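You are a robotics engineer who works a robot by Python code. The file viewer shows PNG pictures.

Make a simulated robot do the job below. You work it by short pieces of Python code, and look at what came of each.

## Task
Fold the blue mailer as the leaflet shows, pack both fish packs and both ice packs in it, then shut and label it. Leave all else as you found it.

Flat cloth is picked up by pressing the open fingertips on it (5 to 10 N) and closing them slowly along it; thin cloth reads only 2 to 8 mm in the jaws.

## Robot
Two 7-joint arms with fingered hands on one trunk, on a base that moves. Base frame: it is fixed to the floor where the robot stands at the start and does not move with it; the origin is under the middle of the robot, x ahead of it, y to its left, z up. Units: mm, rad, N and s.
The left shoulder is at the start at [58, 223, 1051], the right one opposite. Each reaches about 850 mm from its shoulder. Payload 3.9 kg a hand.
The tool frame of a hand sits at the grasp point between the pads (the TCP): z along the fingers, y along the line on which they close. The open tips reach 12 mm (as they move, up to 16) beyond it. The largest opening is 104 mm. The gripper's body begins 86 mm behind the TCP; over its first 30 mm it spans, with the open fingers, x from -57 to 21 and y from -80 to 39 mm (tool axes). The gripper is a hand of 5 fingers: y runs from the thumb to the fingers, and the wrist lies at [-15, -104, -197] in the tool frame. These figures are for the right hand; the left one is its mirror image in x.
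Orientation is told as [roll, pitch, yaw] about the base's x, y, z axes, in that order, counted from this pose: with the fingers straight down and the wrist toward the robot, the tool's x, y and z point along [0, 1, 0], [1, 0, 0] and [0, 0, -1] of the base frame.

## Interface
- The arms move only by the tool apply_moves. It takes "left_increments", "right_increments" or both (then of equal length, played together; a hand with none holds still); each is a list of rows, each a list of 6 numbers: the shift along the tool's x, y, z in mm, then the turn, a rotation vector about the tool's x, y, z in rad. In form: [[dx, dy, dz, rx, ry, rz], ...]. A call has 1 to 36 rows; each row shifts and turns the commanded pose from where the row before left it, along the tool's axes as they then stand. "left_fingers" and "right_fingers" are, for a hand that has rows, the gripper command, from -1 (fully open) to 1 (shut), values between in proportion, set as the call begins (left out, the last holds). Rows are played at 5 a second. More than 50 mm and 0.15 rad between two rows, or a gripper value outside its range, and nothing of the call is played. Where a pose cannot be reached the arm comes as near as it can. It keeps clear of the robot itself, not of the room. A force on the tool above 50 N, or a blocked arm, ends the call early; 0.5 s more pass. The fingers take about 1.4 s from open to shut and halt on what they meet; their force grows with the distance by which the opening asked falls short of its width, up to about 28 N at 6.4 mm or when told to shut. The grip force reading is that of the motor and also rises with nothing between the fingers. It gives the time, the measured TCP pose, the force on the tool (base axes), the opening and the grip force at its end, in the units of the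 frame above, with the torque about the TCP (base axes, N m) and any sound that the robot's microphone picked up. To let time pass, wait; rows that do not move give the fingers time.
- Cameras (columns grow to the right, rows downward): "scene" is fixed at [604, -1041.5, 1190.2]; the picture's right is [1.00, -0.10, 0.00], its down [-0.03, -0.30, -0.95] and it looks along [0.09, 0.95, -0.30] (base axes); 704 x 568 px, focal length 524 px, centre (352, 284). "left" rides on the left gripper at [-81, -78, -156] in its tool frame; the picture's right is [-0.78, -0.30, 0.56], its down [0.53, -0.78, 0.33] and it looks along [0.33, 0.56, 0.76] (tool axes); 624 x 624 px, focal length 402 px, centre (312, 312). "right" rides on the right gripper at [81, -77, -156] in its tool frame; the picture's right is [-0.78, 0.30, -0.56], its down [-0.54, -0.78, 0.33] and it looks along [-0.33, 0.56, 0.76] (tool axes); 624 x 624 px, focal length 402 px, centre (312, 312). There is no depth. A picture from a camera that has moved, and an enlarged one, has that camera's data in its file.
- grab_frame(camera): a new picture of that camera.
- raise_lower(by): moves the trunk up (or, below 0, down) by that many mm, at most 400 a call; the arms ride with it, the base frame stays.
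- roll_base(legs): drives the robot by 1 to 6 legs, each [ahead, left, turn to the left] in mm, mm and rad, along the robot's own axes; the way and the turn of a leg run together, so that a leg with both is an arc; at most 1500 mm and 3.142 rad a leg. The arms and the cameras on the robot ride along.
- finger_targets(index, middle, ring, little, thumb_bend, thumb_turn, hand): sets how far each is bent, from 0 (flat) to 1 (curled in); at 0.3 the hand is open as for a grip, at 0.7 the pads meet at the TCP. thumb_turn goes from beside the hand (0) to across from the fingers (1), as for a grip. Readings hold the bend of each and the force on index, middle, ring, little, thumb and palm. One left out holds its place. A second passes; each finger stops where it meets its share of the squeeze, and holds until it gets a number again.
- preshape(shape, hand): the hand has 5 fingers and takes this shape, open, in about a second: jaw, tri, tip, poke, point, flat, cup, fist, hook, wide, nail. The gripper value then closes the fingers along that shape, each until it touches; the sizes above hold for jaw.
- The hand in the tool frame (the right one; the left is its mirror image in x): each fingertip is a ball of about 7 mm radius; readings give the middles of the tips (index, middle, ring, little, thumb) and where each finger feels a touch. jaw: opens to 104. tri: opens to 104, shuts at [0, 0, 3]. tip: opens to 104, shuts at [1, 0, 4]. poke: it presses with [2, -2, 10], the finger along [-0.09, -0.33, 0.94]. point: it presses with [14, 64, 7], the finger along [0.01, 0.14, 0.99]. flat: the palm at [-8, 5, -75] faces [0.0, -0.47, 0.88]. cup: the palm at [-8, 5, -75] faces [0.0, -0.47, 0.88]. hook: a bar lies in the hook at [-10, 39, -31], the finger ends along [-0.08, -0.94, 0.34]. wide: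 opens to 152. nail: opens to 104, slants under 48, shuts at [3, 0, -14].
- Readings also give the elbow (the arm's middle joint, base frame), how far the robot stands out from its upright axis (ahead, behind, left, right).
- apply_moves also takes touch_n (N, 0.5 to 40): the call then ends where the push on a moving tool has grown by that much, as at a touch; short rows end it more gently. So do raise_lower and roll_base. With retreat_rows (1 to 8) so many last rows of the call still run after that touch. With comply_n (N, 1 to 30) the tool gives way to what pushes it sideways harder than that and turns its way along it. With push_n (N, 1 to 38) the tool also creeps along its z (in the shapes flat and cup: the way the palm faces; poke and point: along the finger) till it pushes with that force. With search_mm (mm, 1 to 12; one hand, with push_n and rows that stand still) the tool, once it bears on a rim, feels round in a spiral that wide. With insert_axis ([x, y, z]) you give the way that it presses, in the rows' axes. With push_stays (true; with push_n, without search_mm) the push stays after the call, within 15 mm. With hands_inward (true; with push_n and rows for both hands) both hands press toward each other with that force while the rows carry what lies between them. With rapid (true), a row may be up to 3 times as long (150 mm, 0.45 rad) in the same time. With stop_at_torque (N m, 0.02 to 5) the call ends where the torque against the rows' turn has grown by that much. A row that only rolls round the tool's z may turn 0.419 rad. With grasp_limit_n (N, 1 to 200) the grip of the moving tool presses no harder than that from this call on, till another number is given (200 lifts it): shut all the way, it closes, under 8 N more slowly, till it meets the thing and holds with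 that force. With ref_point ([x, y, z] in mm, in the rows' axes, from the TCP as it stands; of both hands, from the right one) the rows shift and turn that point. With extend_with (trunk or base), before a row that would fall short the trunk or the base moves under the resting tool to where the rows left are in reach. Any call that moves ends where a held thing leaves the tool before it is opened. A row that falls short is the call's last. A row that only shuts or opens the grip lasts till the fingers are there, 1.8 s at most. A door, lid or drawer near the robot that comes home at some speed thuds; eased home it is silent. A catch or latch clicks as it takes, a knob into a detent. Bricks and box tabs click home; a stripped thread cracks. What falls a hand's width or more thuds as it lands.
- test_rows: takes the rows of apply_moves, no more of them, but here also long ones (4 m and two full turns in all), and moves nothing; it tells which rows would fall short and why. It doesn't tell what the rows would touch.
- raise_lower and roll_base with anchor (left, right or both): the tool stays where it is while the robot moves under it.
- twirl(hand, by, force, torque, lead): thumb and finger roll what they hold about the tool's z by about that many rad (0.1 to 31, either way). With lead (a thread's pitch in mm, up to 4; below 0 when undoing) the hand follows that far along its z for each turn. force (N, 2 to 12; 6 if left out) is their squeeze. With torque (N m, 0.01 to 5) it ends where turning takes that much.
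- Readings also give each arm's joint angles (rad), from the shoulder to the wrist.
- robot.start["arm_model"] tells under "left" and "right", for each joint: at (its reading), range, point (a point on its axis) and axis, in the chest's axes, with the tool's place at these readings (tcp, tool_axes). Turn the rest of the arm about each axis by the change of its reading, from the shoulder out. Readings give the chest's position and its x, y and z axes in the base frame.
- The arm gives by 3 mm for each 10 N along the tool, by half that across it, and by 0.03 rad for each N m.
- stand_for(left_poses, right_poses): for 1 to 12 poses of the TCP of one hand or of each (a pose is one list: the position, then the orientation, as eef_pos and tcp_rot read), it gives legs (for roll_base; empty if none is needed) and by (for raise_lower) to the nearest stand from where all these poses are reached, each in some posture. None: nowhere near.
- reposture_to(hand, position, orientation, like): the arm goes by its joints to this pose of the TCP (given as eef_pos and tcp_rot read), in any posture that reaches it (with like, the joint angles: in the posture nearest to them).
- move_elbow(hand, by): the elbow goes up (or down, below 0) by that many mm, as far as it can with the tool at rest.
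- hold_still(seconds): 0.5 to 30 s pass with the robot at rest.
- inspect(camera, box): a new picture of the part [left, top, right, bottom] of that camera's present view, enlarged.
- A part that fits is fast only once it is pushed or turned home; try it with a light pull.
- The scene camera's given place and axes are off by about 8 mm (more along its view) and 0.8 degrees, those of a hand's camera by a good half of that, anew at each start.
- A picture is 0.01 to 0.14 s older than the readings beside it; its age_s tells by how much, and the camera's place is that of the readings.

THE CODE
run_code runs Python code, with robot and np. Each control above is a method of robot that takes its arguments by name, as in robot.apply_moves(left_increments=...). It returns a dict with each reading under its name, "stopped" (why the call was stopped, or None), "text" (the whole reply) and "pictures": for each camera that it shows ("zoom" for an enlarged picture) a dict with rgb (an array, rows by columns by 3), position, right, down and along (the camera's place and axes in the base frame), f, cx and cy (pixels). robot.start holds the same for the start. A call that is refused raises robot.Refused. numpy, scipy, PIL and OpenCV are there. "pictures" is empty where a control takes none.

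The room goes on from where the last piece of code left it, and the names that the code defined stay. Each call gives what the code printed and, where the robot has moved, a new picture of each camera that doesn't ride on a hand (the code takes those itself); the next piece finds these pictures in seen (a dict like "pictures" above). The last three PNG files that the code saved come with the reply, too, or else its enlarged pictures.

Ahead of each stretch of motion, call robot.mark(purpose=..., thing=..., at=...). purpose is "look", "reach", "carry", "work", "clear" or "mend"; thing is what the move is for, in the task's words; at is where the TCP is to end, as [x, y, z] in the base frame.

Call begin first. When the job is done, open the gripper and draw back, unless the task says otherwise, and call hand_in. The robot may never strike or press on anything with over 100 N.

Request:
begin()

```text
The code runs in /workdir/runs/start0.
clock: 0.0
left_eef_pos: [434.4, -34.5, 1006.4]
left_tcp_rot: [0.002, 0.002, -0.001]
left_wrist_force: [-0.8, 0.0, 0.0]
left_wrist_torque: [-0.03, 0.03, 0.0]
left_gripper_width: 103.6
left_finger_force: 0.2
left_shape: jaw
left_bend: [0.3, 0.3, 0.3, 0.3, 0.3, 0.97]
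left_finger forces: [0.0, 0.1, 0.0, 0.1, 0.0, 0.0]
left_fingertips: [[-5.8, 58.5, 2.0], [10.5, 59.2, 4.7], [28.1, 59.9, 0.0], [43.2, 56.6, -18.9], [-0.4, -58.3, 1.0]]
left_joint angles: [1.84, 0.166, -1.155, 1.922, 1.126, -2.011, 1.539]
left_elbow: [381.6, 257.6, 1090.6]
right_eef_pos: [314.8, -394.1, 986.9]
right_tcp_rot: [0.002, 0.002, 0.001]
right_wrist_force: [-0.2, 0.0, -0.4]
right_wrist_torque: [0.06, 0.0, 0.02]
right_gripper_width: 103.8
right_finger_force: 0.0
right_shape: jaw
right_bend: [0.3, 0.3, 0.3, 0.3, 0.3, 0.97]
right_finger forces: [0.0, 0.0, 0.1, 0.0, 0.0, 0.0]
right_fingertips: [[6.4, 57.6, 2.7], [-11.5, 59.0, 3.6], [-28.1, 58.9, -0.6], [-43.3, 57.3, -19.4], [-0.2, -59.6, 2.4]]
right_joint angles: [-0.122, 1.267, 1.117, 2.375, 1.56, -1.81, 0.541]
right_elbow: [42.7, -539.1, 971.3]
trunk travel left (down, up): [-175.0, 216.0]
robot x, y, heading: [2.4, 1.7, -0.0]
stands out: [511.0, 424.0, 325.0, 614.0]
chest position: [19.7, -1.9, 1057.3]
chest axes: [[0.9859, 0.0003, -0.1674], [0.0, 1.0, 0.002], [0.1674, -0.002, 0.9859]]
at 0 s; pictures: scene
```

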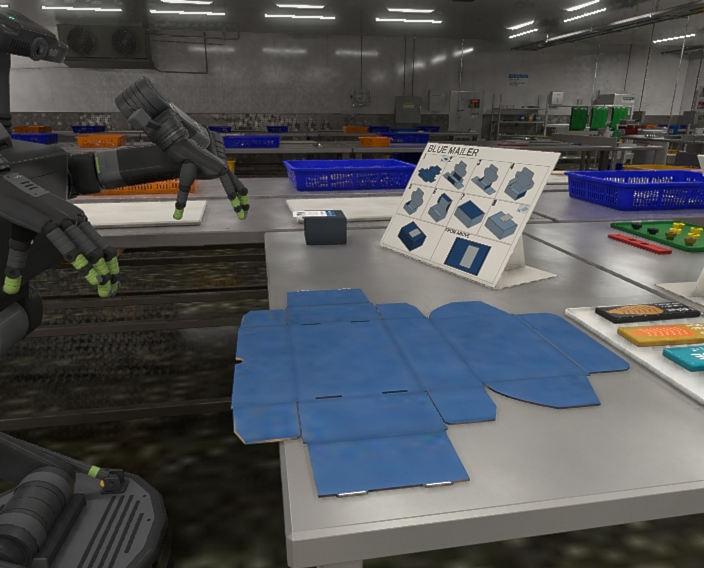

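```python
from PIL import Image
def save(p,name):
    Image.fromarray(p['rgb']).save(name)
r=robot.inspect(camera='scene',box=[375,135,565,295]); save(r['pictures']['zoom'],'leaf.png')
print(r['text'])
for c in ['left','right']:
    r=robot.grab_frame(camera=c); save(r['pictures'][c],c+'.png'); print({k:v for k,v in r['pictures'][c].items() if k!='rgb'})
print(robot.start.keys())
print(robot.start['arm_model'])
print({k:v for k,v in robot.start['pictures']['scene'].items() if k!='rgb'})
```

```text
3.55 times; it has an f, cx and cy of its own
{'position': array([ 358.2, -116.3, 1161.5]), 'right': array([-0.2953, -0.7754, -0.5582]), 'down': array([-0.7785,  0.534 , -0.3299]), 'along': array([ 0.5539,  0.3372, -0.7613]), 'f': 402.3, 'cx': 312.0, 'cy': 312.0, 'age_s': 0.022}
{'position': array([ 236.7, -311.8, 1143.6]), 'right': array([ 0.2955, -0.7771,  0.5557]), 'down': array([-0.7789, -0.5328, -0.3309]), 'along': array([ 0.5533, -0.335 , -0.7626]), 'f': 402.3, 'cx': 312.0, 'cy': 312.0, 'age_s': 0.032}
dict_keys(['stopped', 'text', 'clock', 'left_eef_pos', 'left_tcp_rot', 'left_wrist_force', 'left_wrist_torque', 'left_gripper_width', 'left_finger_force', 'left_shape', 'left_bend', 'left_finger forces', 'left_fingertips', 'left_joint angles', 'left_elbow', 'right_eef_pos', 'right_tcp_rot', 'right_wrist_force', 'right_wrist_torque', 'right_gripper_width', 'right_finger_force', 'right_shape', 'right_bend', 'right_finger forces', 'right_fingertips', 'right_joint angles', 'right_elbow', 'trunk travel left (down, up)', 'robot x, y, heading', 'stands out', 'chest position', 'chest axes', 'pictures', 'arm_model'])
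{'left': {'at': [1.8387, 0.16616, -1.15558, 1.92091, 1.12644, -2.00975, 1.53973], 'range': [[-1.15192, 2.96706], [-0.40143, 2.56563], [-2.56563, 2.56563], [0.03491, 2.51327], [-2.86234, 2.86234], [-2.00713, 2.00713], [-3.00197, 3.00197]], 'point': [[39.0, 155.6, 0.2], [39.1, 225.2, 0.1], [132.5, 241.4, 25.8], [351.3, 261.4, 94.4], [341.4, 170.8, 132.7], [281.8, -15.0, 197.5], [321.7, -15.1, 159.7]], 'axis': [[-0.0003, -1.0, 0.002], [-0.2656, 0.002, 0.9641], [-0.9509, -0.1656, -0.2616], [0.3072, -0.3996, -0.8637], [0.29, 0.9037, -0.315], [-0.6863, -0.033, -0.7266], [-0.727, 0.0023, 0.6866]], 'slides': [False, False, False, False, False, False, False], 'tcp': [417.7, -30.6, 20.6], 'tool_axes': [[0.0004, 1.0, -0.0029], [0.9859, 0.0001, 0.1674], [0.1674, -0.003, -0.9859]]}, 'right': {'at': [-0.12287, 1.26746, 1.11753, 2.37539, 1.55945, -1.80938, 0.54123], 'range': [[-1.15192, 2.96706], [-0.40143, 2.56563], [-2.56563, 2.56563], [0.03491, 2.51327], [-2.86234, 2.86234], [-2.00713, 2.00713], [-3.00197, 3.00197]], 'point': [[38.9, -151.4, 0.8], [38.9, -220.9, 0.9], [35.3, -314.8, -28.0], [37.7, -539.1, -79.6], [83.7, -507.6, 2.0], [165.9, -404.2, 159.5], [205.9, -404.3, 121.8]], 'axis': [[-0.0003, -1.0, 0.002], [-0.9926, 0.0006, 0.1217], [-0.0367, -0.9549, -0.2947], [-0.8415, -0.1295, 0.5244], [0.4002, 0.5027, 0.7663], [0.3534, -0.8561, 0.3771], [0.727, -0.0024, -0.6866]], 'slides': [False, False, False, False, False, False, False], 'tcp': [301.9, -389.8, -17.5], 'tool_axes': [[0.0005, 1.0, -0.0029], [0.9859, 0.0, 0.1674], [0.1674, -0.003, -0.9859]]}}
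{'position': array([  604. , -1041.5,  1190.2]), 'right': array([ 0.9952, -0.0979,  0.    ]), 'down': array([-0.0296, -0.3011, -0.9531]), 'along': array([ 0.0933,  0.9485, -0.3026]), 'f': 524.3, 'cx': 352.0, 'cy': 284.0, 'age_s': 0.046}
at 0 s; pictures: leaf.png, left.png, right.png
```

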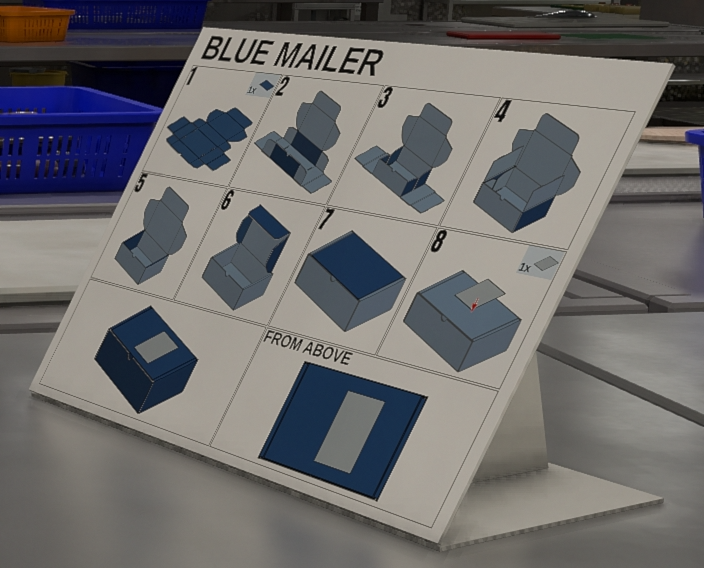

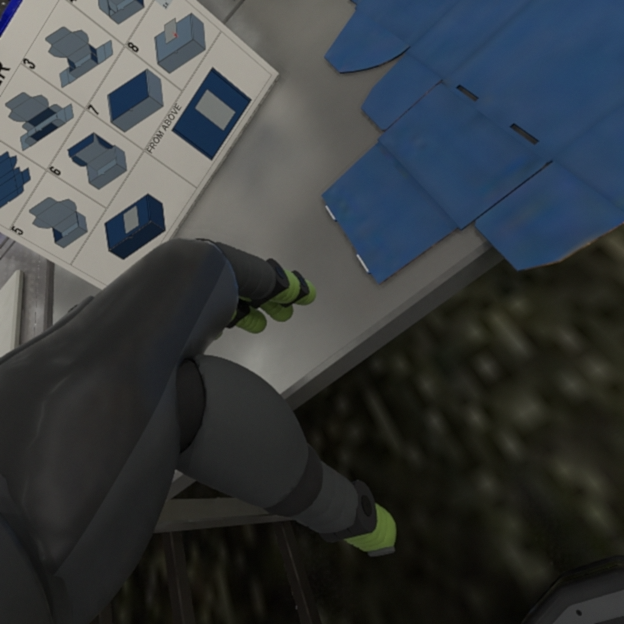

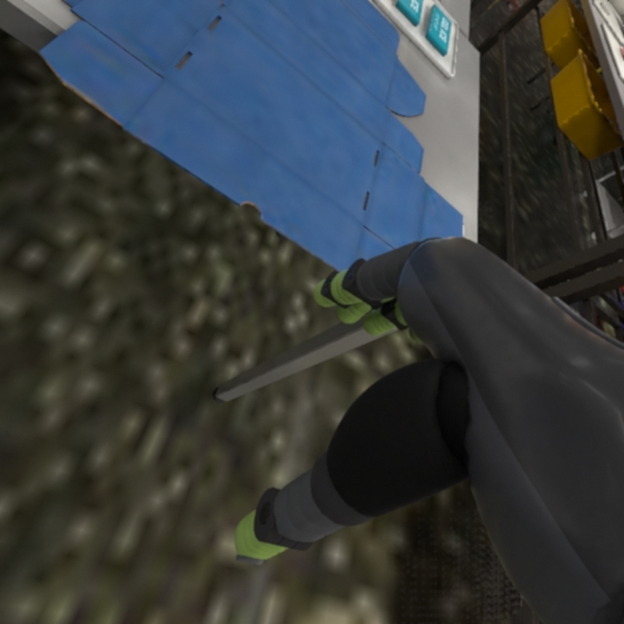

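```python
r=robot.inspect(camera='scene',box=[412,150,482,200]); save(r['pictures']['zoom'],'a.png')
r=robot.inspect(camera='scene',box=[465,152,545,212]); save(r['pictures']['zoom'],'b.png')
r=robot.inspect(camera='left',box=[0,0,290,290]); save(r['pictures']['zoom'],'c.png')
```

```text
at 0 s; pictures: a.png, b.png, c.png
```

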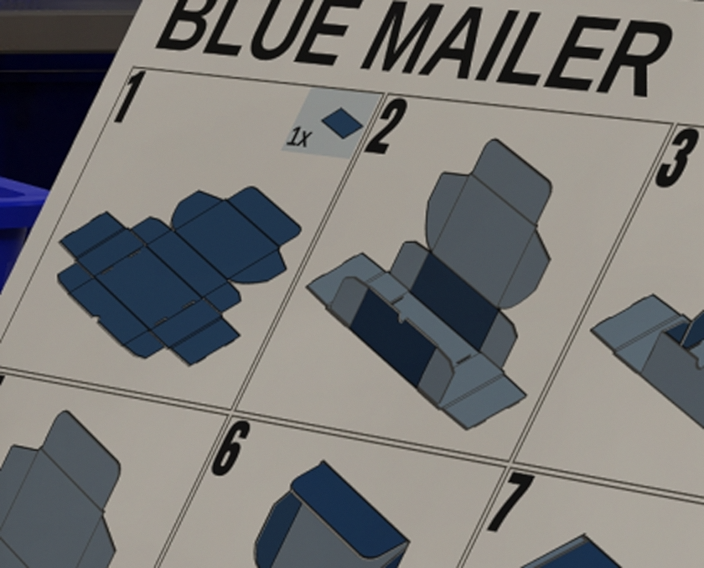

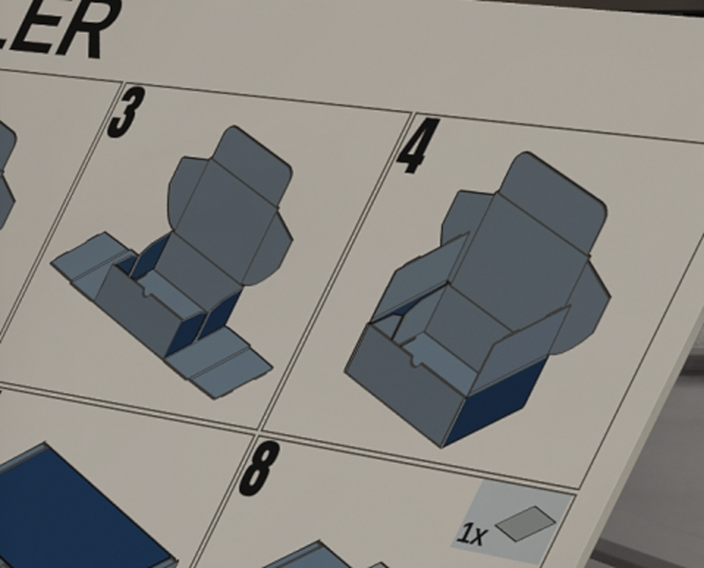

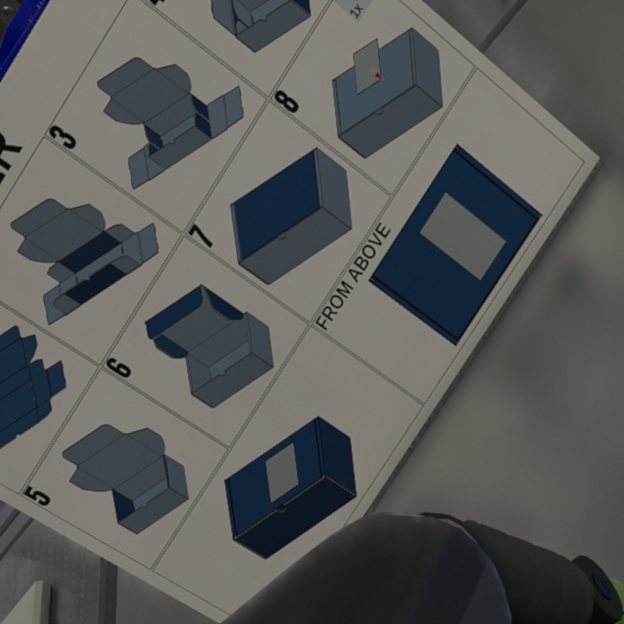

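```python
r=robot.inspect(camera='scene',box=[220,270,500,510]); save(r['pictures']['zoom'],'a.png'); za=r['pictures']['zoom']
r=robot.inspect(camera='scene',box=[420,240,704,470]); save(r['pictures']['zoom'],'b.png'); zb=r['pictures']['zoom']
r=robot.inspect(camera='scene',box=[270,180,390,276]); save(r['pictures']['zoom'],'c.png'); zc=r['pictures']['zoom']
for z in (za,zb,zc): print(z['rgb'].shape,z['f'],z['cx'],z['cy'])
```

```text
(568, 704, 3) 1240.9 333.1 33.1
(568, 704, 3) 1294.8 -165.3 108.7
(568, 704, 3) 3075.9 481.1 612.5
at 0 s; pictures: a.png, b.png, c.png
```

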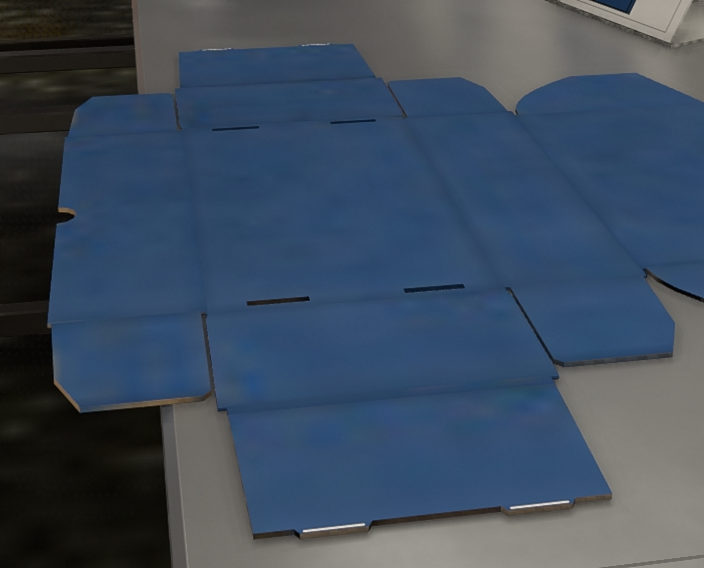

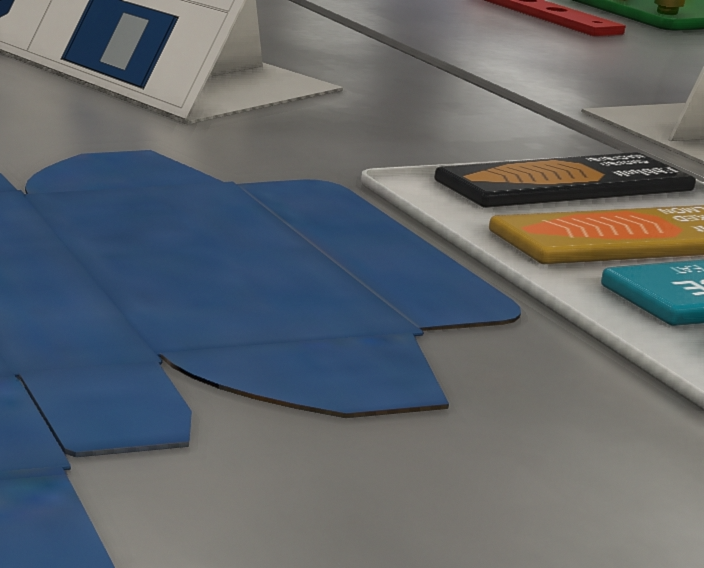

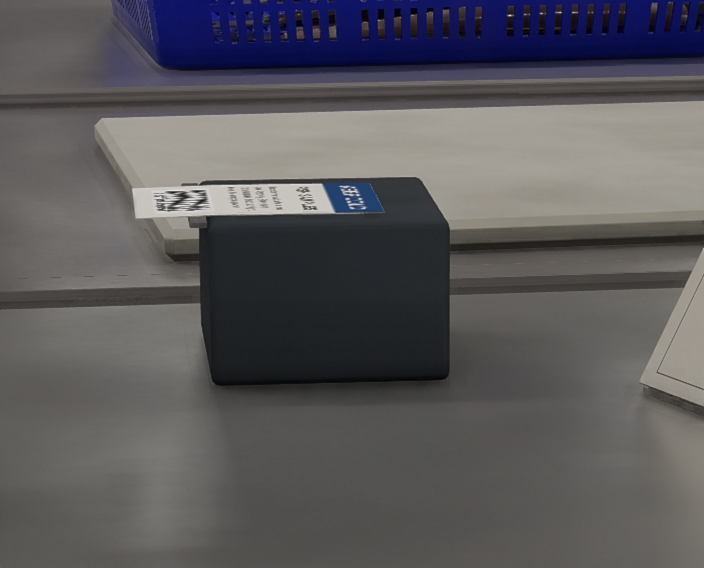

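```python
S0=robot.start['pictures']['scene']
L0=robot.grab_frame(camera='left')['pictures']['left']; R0=robot.grab_frame(camera='right')['pictures']['right']
zl=robot.inspect(camera='left',box=[312,0,624,312])['pictures']['zoom']; save(zl,'a.png')
zr=robot.inspect(camera='right',box=[200,0,500,300])['pictures']['zoom']; save(zr,'b.png')
zr2=robot.inspect(camera='right',box=[20,0,320,300])['pictures']['zoom']; save(zr2,'c.png')
def ray(p,u,v):
    d=np.array(p['along'])+np.array(p['right'])*(u-p['cx'])/p['f']+np.array(p['down'])*(v-p['cy'])/p['f']
    return np.array(p['position'],float),d/np.linalg.norm(d)
def onz(p,u,v,z):
    o,d=ray(p,u,v); return o+d*(z-o[2])/d[2]
def tri(*obs):
    A=np.zeros((3,3));b=np.zeros(3);rs=[]
    for p,u,v in obs:
        o,d=ray(p,u,v);M=np.eye(3)-np.outer(d,d);A+=M;b+=M@o;rs.append((o,d))
    x=np.linalg.solve(A,b)
    return x.round(1),[round(float(np.linalg.norm(np.cross(x-o,d))),1) for o,d in rs]
def proj(p,X):
    d=np.array(X,float)-p['position']; z=d@p['along']
    return np.array([p['cx']+p['f']*(d@p['right'])/z,p['cy']+p['f']*(d@p['down'])/z])
print(tri((za,236,128),(L0,524,133),(R0,184,60)))
print(tri((za,353,121),(L0,467,93),(R0,215,23)))
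print(tri((za,278,301),(R0,367,201)))
print(tri((za,434,288),(R0,377,158)))
```

```text
(array([ 611.7, -217.2,  856.1]), [4.6, 4.1, 3.1])
(array([ 696.2, -210.9,  854.7]), [5.2, 4.9, 2.9])
(array([ 631.7, -455.1,  853.7]), [0.8, 0.8])
(array([ 717. , -448.4,  852.9]), [0.9, 0.9])
at 0 s; pictures: a.png, b.png, c.png
```

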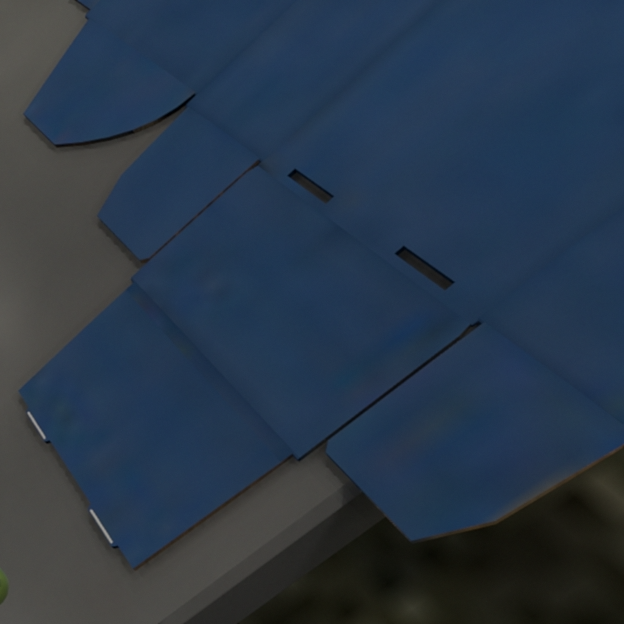

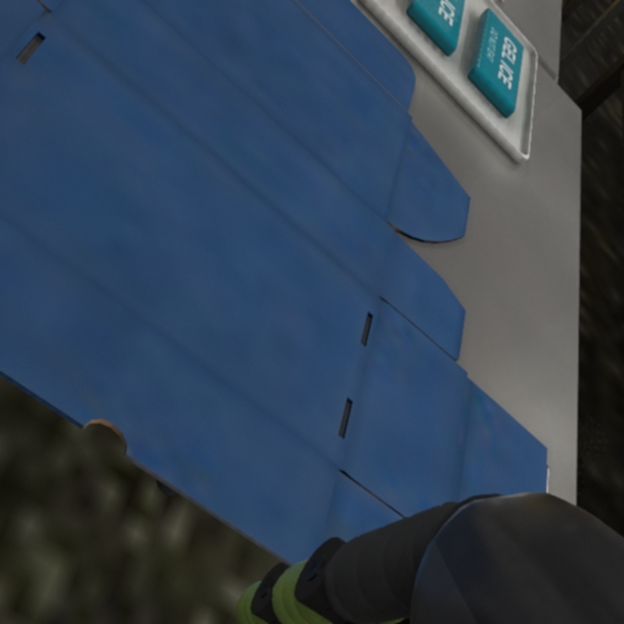

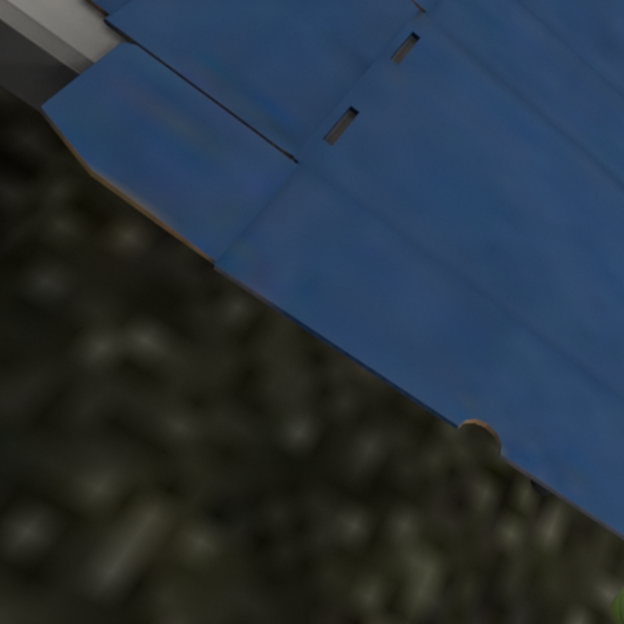

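```python
import cv2
from PIL import ImageDraw
def ortho(p,z,x0,x1,y0,y1,s=1.0,grid=50):
    # image: up = +x , right = -y
    W=int((y1-y0)*s);H=int((x1-x0)*s)
    uu,vv=np.meshgrid(np.arange(W)+.5,np.arange(H)+.5)
    X=np.stack([x1-vv/s,y1-uu/s,np.full_like(uu,z)],-1)-p['position']
    zz=X@p['along']
    mu=(p['cx']+p['f']*(X@p['right'])/zz-.5).astype(np.float32); mv=(p['cy']+p['f']*(X@p['down'])/zz-.5).astype(np.float32)
    im=cv2.remap(p['rgb'],mu,mv,cv2.INTER_CUBIC); im[zz<=0]=0
    I=Image.fromarray(im);D=ImageDraw.Draw(I,'RGBA')
    if grid:
        for x in range(int(np.ceil(x0/grid))*grid,int(x1),grid):
            D.line([(0,(x1-x)*s),(W,(x1-x)*s)],fill=(255,255,0,50));D.text((2,(x1-x)*s),str(x),fill=(255,255,0))
        for y in range(int(np.ceil(y0/grid))*grid,int(y1),grid):
            D.line([((y1-y)*s,0),((y1-y)*s,H)],fill=(255,255,0,50));D.text(((y1-y)*s,2),str(y),fill=(255,255,0))
    return I
def bright(p,g=0.7):
    q=dict(p);q['rgb']=(255*(p['rgb']/255.)**g).astype(np.uint8);return q
ortho(S0,853,450,1350,-750,250,1).save('a.png')
ortho(bright(L0),853,450,1350,-750,250,1).save('b.png')
ortho(R0,853,450,1350,-750,250,1).save('c.png')
```

```text
at 0 s; pictures: a.png, b.png, c.png
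```

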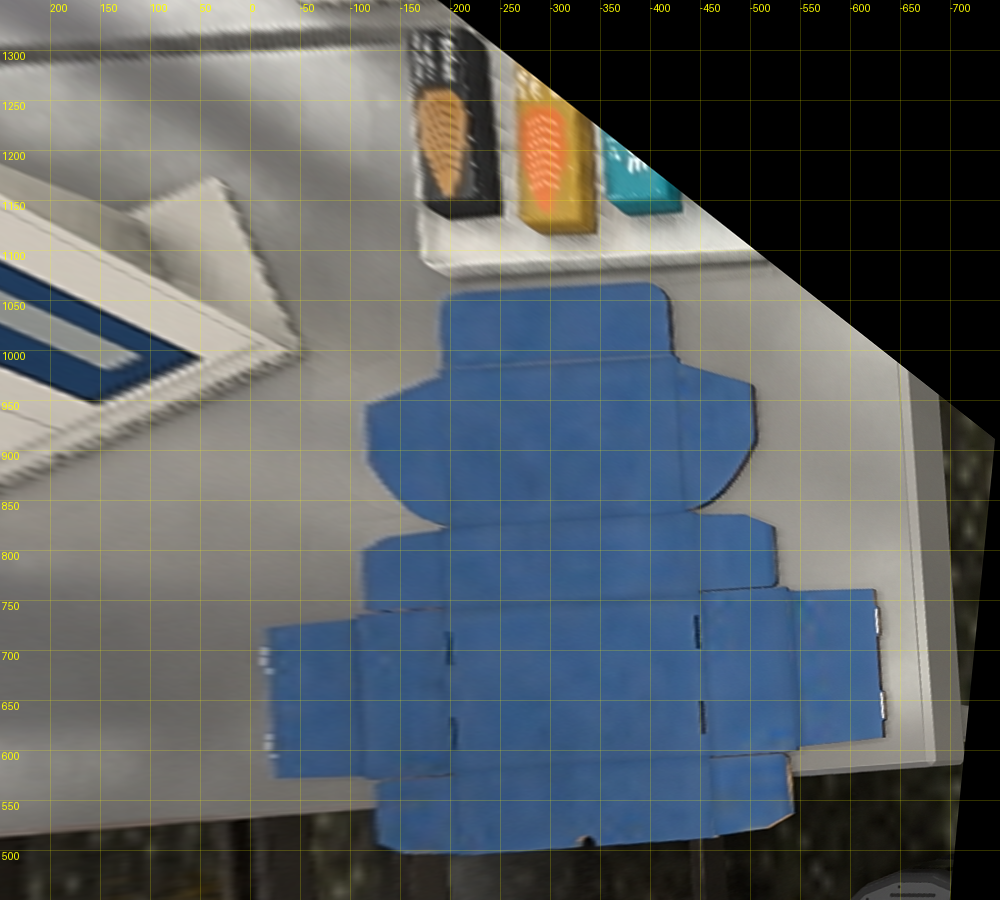

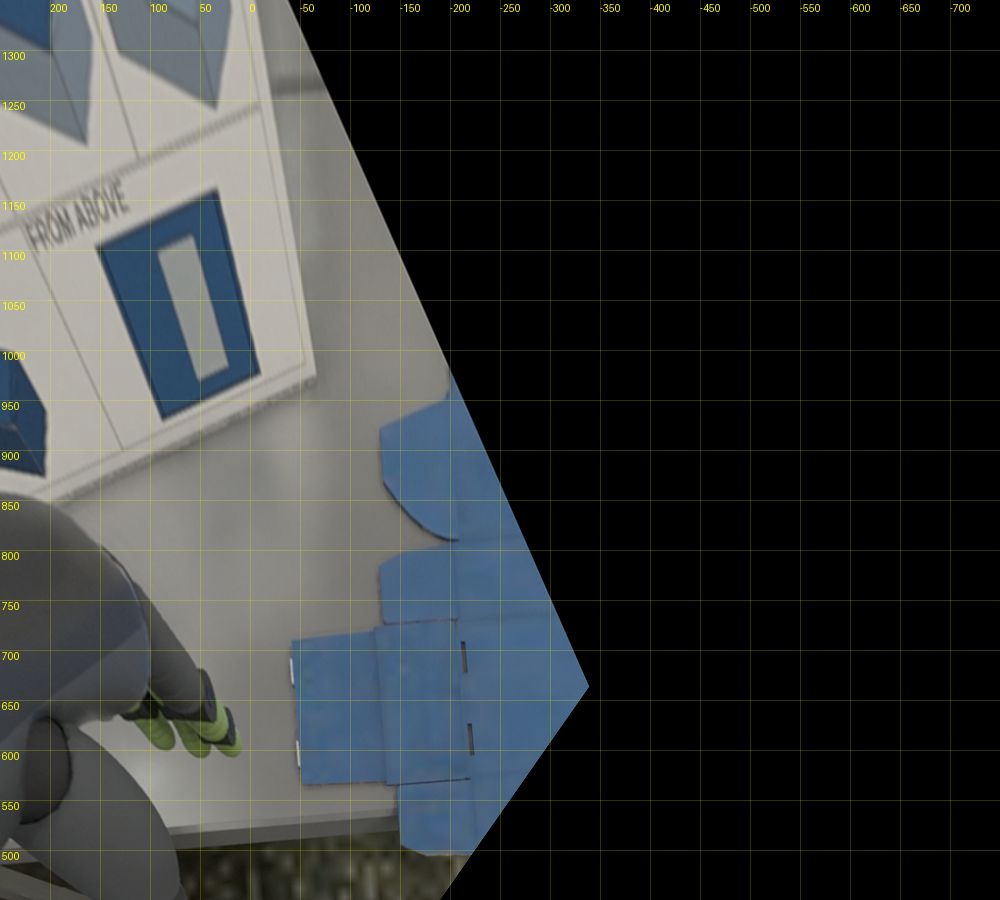

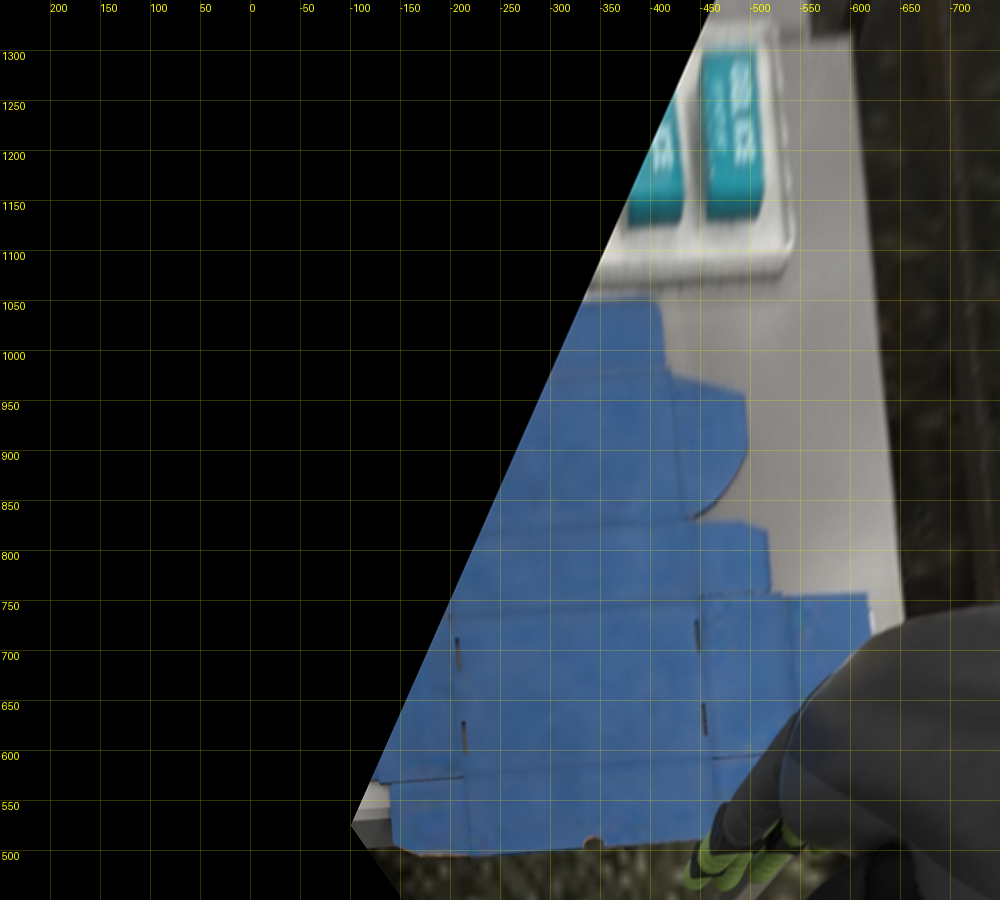

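```python
def zoom(cam,box,name=None,g=0.8):
    z=robot.inspect(camera=cam,box=[int(b) for b in box])['pictures']['zoom']
    if name: save(bright(z,g),name)
    return z
z1=zoom('scene',[225,385,345,505],'a.png')
z2=zoom('scene',[385,375,505,495],'b.png')
z3=zoom('scene',[475,320,635,420],'c.png')
```

```text
at 0 s; pictures: a.png, b.png, c.png
```

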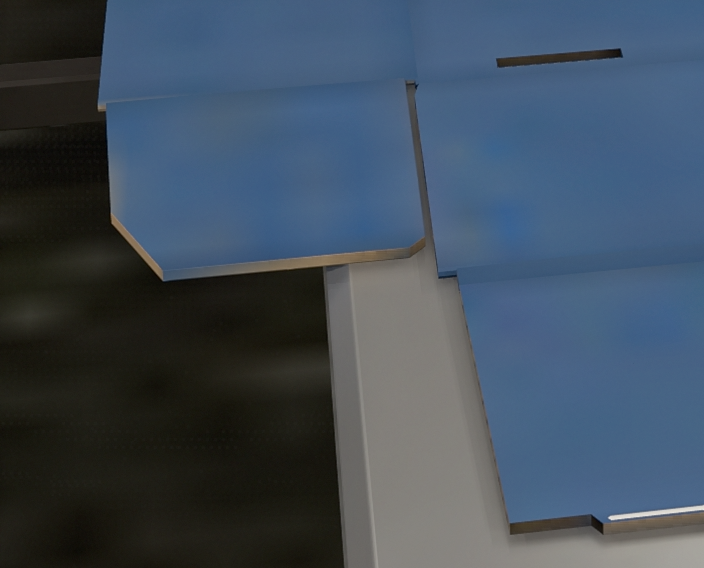

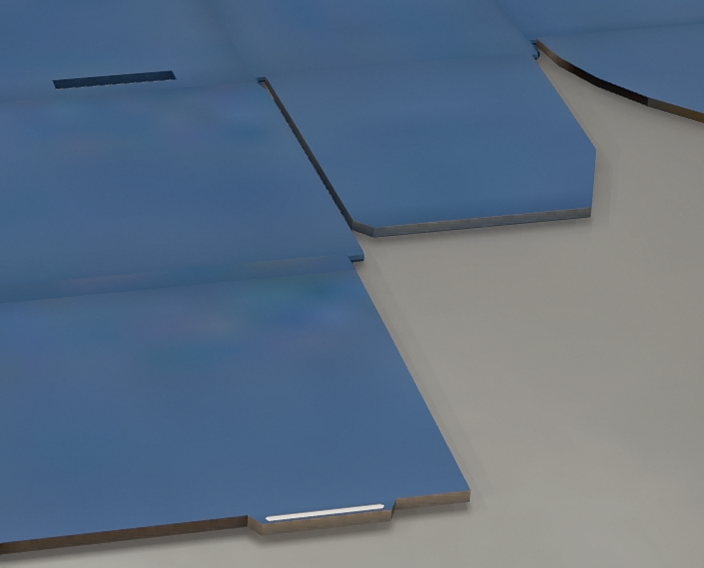

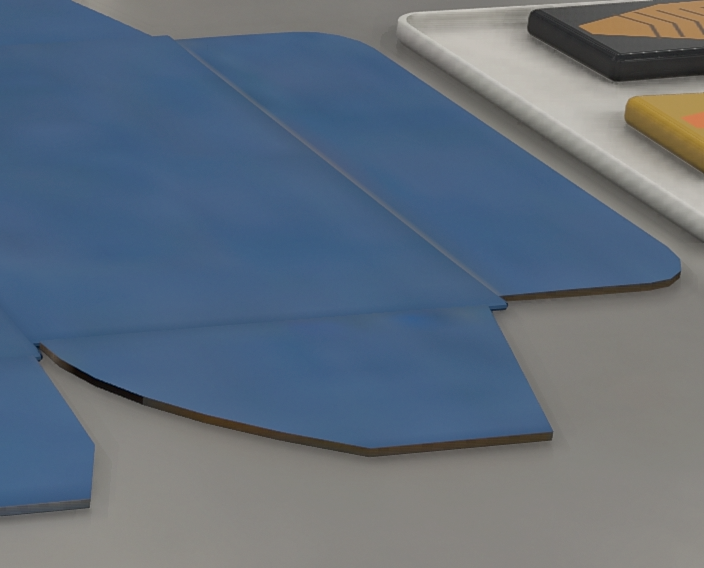

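```python
z4=zoom('scene',[230,270,450,350],'a.png')
z5=zoom('scene',[150,140,270,236],'b.png')
z6=zoom('scene',[0,220,130,320],'c.png')
from scipy.spatial.transform import Rotation as Rot
R_ref=np.array([[0,1,0],[1,0,0],[0,0,-1.]]).T
def rpy2R(rpy): return Rot.from_euler('xyz',rpy).as_matrix()@R_ref
def R2rpy(R): return Rot.from_matrix(R@R_ref.T).as_euler('xyz')
def pose(r,h): return np.array(r[h+'_eef_pos'],float),rpy2R(r[h+'_tcp_rot'])
def tips(r,h):
    p,R=pose(r,h); return p+np.array(r[h+'_fingertips'])@R.T
for h,z in (('left',z5),('right',z6)):
    print(h,[proj(z,t).round(0) for t in tips(robot.start,h)])
print([proj(L0,t).round(0) for t in tips(robot.start,'left')])
print([proj(R0,t).round(0) for t in tips(robot.start,'right')])
```

```text
left [array([541., 473.]), array([548., 472.]), array([555., 448.]), array([546., 385.]), array([174., 473.])]
right [array([641., 387.]), array([622., 416.]), array([595., 422.]), array([551., 362.]), array([ 95., 410.])]
[array([292., 289.]), array([273., 306.]), array([244., 319.]), array([202., 327.]), array([360., 521.])]
[array([331., 289.]), array([354., 305.]), array([380., 319.]), array([423., 324.]), array([265., 520.])]
at 0 s; pictures: a.png, b.png, c.png
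```

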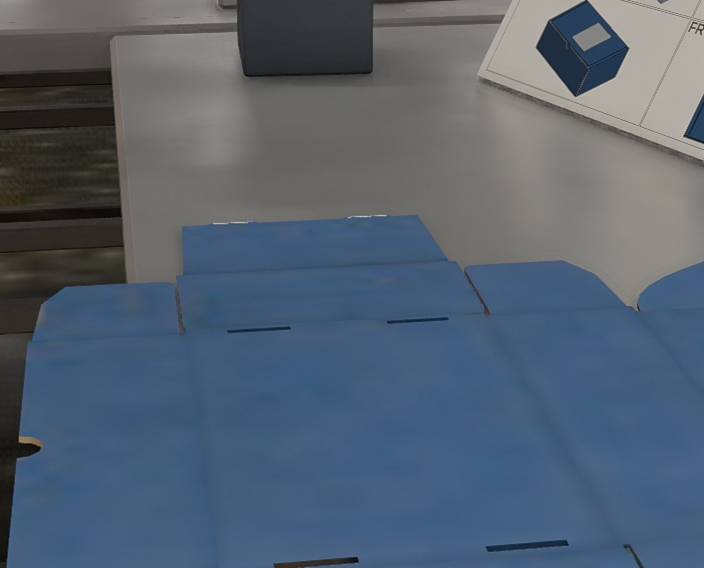

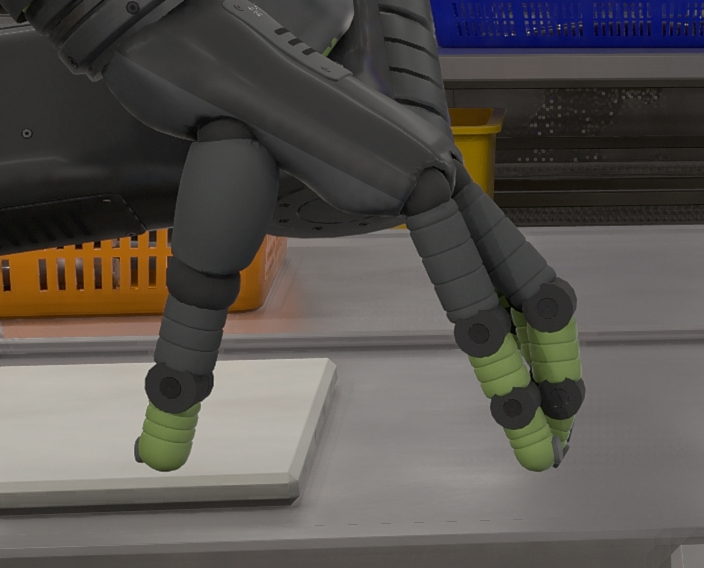

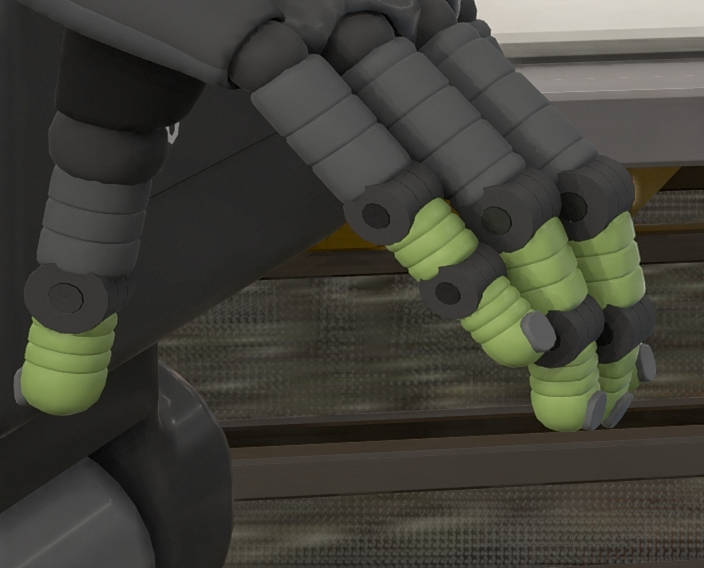

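```python
from scipy.optimize import least_squares
def corr(p,c):
    # c: rotvec (camera axes) + shift (camera axes)
    M=np.stack([p['right'],p['down'],p['along']],1); U,_,Vt=np.linalg.svd(M); M=U@Vt
    M2=M@Rot.from_rotvec(c[:3]).as_matrix()
    q=dict(p); q['position']=p['position']+M@c[3:6]; q['right'],q['down'],q['along']=M2.T; return q
TL=tips(robot.start,'left');TR=tips(robot.start,'right')
known=[('s',z5,533,451,TL[0]),('s',z5,165,448,TL[4]),('s',z6,62,376,TR[4]),('s',z6,561,399,TR[2]),('s',z6,521,337,TR[3])]
F={
'sRF':[('s',z1,559,57.7),('r',zr,346,418),('s',z4,316,562)],
'sRB':[('s',z2,114,79.5),('r',zr,367,328),('s',z4,527,546)],
'sLF':[('s',z4,259,329.5),('l',zl,425,267.7),('r',zr2,341,125)],
'sLB':[('s',z4,417.5,320.5),('l',zl,311,185.7),('r',zr2,405,49),('r',zr,32,48)],
'iLB':[('s',z4,418,215),('l',zl,20,392)],
'iLF':[('s',z4,182,227),('l',zl,134,566)],
'oLB':[('s',z4,457,262),('l',zl,132,280)],
'oLF':[('s',z4,177,276),('l',zl,298,457),('r',zr2,106,19)],
'eLF1':[('s',z4,66,286),('l',zl,413,540),('r',zr2,42,105)],
'eLF2':[('s',z4,43,301),('l',zl,495,521),('r',zr2,89,168)],
'fL':[('s',z4,28,341),('r',zr2,216,267)],
'eLB1':[('s',z4,563,260),('l',zl,98,216)],
'eLB2':[('s',z4,595,273),('l',zl,121,177)],
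'iRB':[('s',z2,470,490),('r',zr,547,448)],
'oRB':[('s',z2,363,255),('r',zr,467,373)],
'eRB1':[('s',z2,591,208),('r',zr,465,312)],
'eRB2':[('s',z2,596,150),('r',zr,446,282)],
'dR1':[('s',z3,553,432),('r',zr,470,199)],
'dR2':[('s',z3,370,449),('r',zr,464,236)],
'lidR0':[('s',z3,38,344),('r',zr,389,224)],
'lidL0':[('s',z4,640,309),('l',zl,194,93)],
'dL1':[('s',zb,150,150),('l',zl,24,117)],
'dL2':[('s',zb,80,153),('l',zl,57,144)],
}
names=list(F)
X0=np.array([tri(*[(p,u,v) for _,p,u,v in F[n]])[0] for n in names])
def res(x):
    C={'s':x[0:6],'l':x[6:12],'r':x[12:18]}; X=x[18:].reshape(-1,3); o=[]
    for k,sa,sp in (('s',.010,6),('l',.006,3),('r',.006,3)):
        o+=list(C[k][:3]/sa)+list(C[k][3:]/sp)
    for k,p,u,v,P in known: o+=list((proj(corr(p,C[k]),P)-[u,v])/4.)
    for n,P in zip(names,X):
        for k,p,u,v in F[n]: o+=list((proj(corr(p,C[k]),P)-[u,v])/1.2)
    o+=list((X[:4,2]-X[:4,2].mean())/0.3)
    return np.array(o)
sol=least_squares(res,np.r_[np.zeros(18),X0.ravel()],x_scale=np.r_[([.01]*3+[5]*3)*3,np.ones(X0.size)])
CAL={'scene':sol.x[:6],'left':sol.x[6:12],'right':sol.x[12:18]}
print({k:v.round(4) for k,v in CAL.items()},sol.cost,len(sol.fun))
PX=dict(zip(names,sol.x[18:].reshape(-1,3)))
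c0=np.mean([PX[k] for k in names[:4]],0); dv=PX['sLF']+PX['sLB']-PX['sRF']-PX['sRB']; yaw0=np.arctan2(-dv[0],dv[1]); print(c0,yaw0)
Rz=lambda a:Rot.from_euler('z',a).as_matrix()
for n in names: print(n,PX[n].round(1),(Rz(-yaw0)@(PX[n]-c0)).round(1))
```

```text
{'scene': array([-4.5000e-03, -6.0000e-03, -6.8000e-03,  7.5675e+00,  8.9750e-01,
        7.5949e+00]), 'left': array([ 7.5000e-03, -8.2000e-03,  1.7000e-03, -5.2262e+00, -6.9110e-01,
        1.1031e+00]), 'right': array([ 1.6000e-03,  4.3000e-03,  3.3000e-03,  2.2882e+00, -2.1031e+00,
        3.8546e+00])} 16.177767612014733 140
[ 669.9554708  -334.7472106   853.21295005] 0.07512641494117711
sRF [ 637.  -458.3  853.2] [ -42.2 -120.7    0. ]
sRB [ 721.  -451.8  853.2] [  42.2 -120.5   -0. ]
sLF [ 618.8 -217.4  853.2] [-42.2 120.8   0. ]
sLB [ 703.  -211.5  853.2] [ 42.2 120.4  -0. ]
iLB [721.4 -35.6 853.1] [ 7.380e+01  2.944e+02 -1.000e-01]
iLF [574.6 -47.6 853.8] [-73.6 293.5   0.6]
oLB [ 735.6 -119.8  851.9] [ 81.6 209.4  -1.3]
oLF [ 574.  -132.3  853.1] [-8.05e+01  2.09e+02 -1.00e-01]
eLF1 [ 512.4 -146.8  854.2] [-143.   199.3    1. ]
eLF2 [ 501.7 -171.8  854.2] [-155.5  175.1    1. ]
fL [ 500.1 -224.1  853. ] [-161.   123.1   -0.2]
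eLB1 [ 797.5 -125.2  853.5] [142.9 199.4   0.3]
eLB2 [ 811.7 -148.   853.4] [1.553e+02 1.755e+02 1.000e-01]
iRB [ 765.6 -622.7  853.1] [ 7.380e+01 -2.944e+02 -1.000e-01]
oRB [ 766.3 -537.1  852.3] [  80.9 -209.    -0.9]
eRB1 [ 827.  -522.8  852.8] [ 142.4 -199.3   -0.4]
eRB2 [ 836.7 -499.1  854.2] [ 153.9 -176.4    1. ]
dR1 [ 967.1 -500.6  852.9] [ 283.8 -187.7   -0.3]
dR2 [ 912.4 -504.6  852.7] [ 229.  -187.5   -0.5]
lidR0 [ 840.5 -440.5  853.2] [ 162.2 -118.3   -0. ]
lidL0 [ 824.5 -205.6  853.8] [163.8 117.2   0.6]
dL1 [ 939.2 -124.7  852.8] [284.3 189.3  -0.5]
dL2 [ 882.6 -131.   854.5] [227.3 187.2   1.2]
at 0 s; pictures: none, as the robot has not moved
```

```python
def cal(p,cam): return corr(p,CAL[cam])
def toB(p,c,yaw):
    q=dict(p);R=Rz(-yaw)
    q['position']=R@(p['position']-np.array([c[0],c[1],0]))
    for k in ('right','down','along'): q[k]=R@p[k]
    return q
ortho(toB(cal(bright(za),'scene'),c0,yaw0),853.2,-180,200,-320,320,2,20).save('a.png')
ortho(toB(cal(bright(zb),'scene'),c0,yaw0),853.2,120,680,-330,320,2,20).save('b.png')
ortho(toB(cal(bright(zl,.6),'left'),c0,yaw0),853.2,-180,320,60,320,2.5,20).save('c.png')
```

```text
at 0 s; pictures: a.png, b.png, c.png
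```

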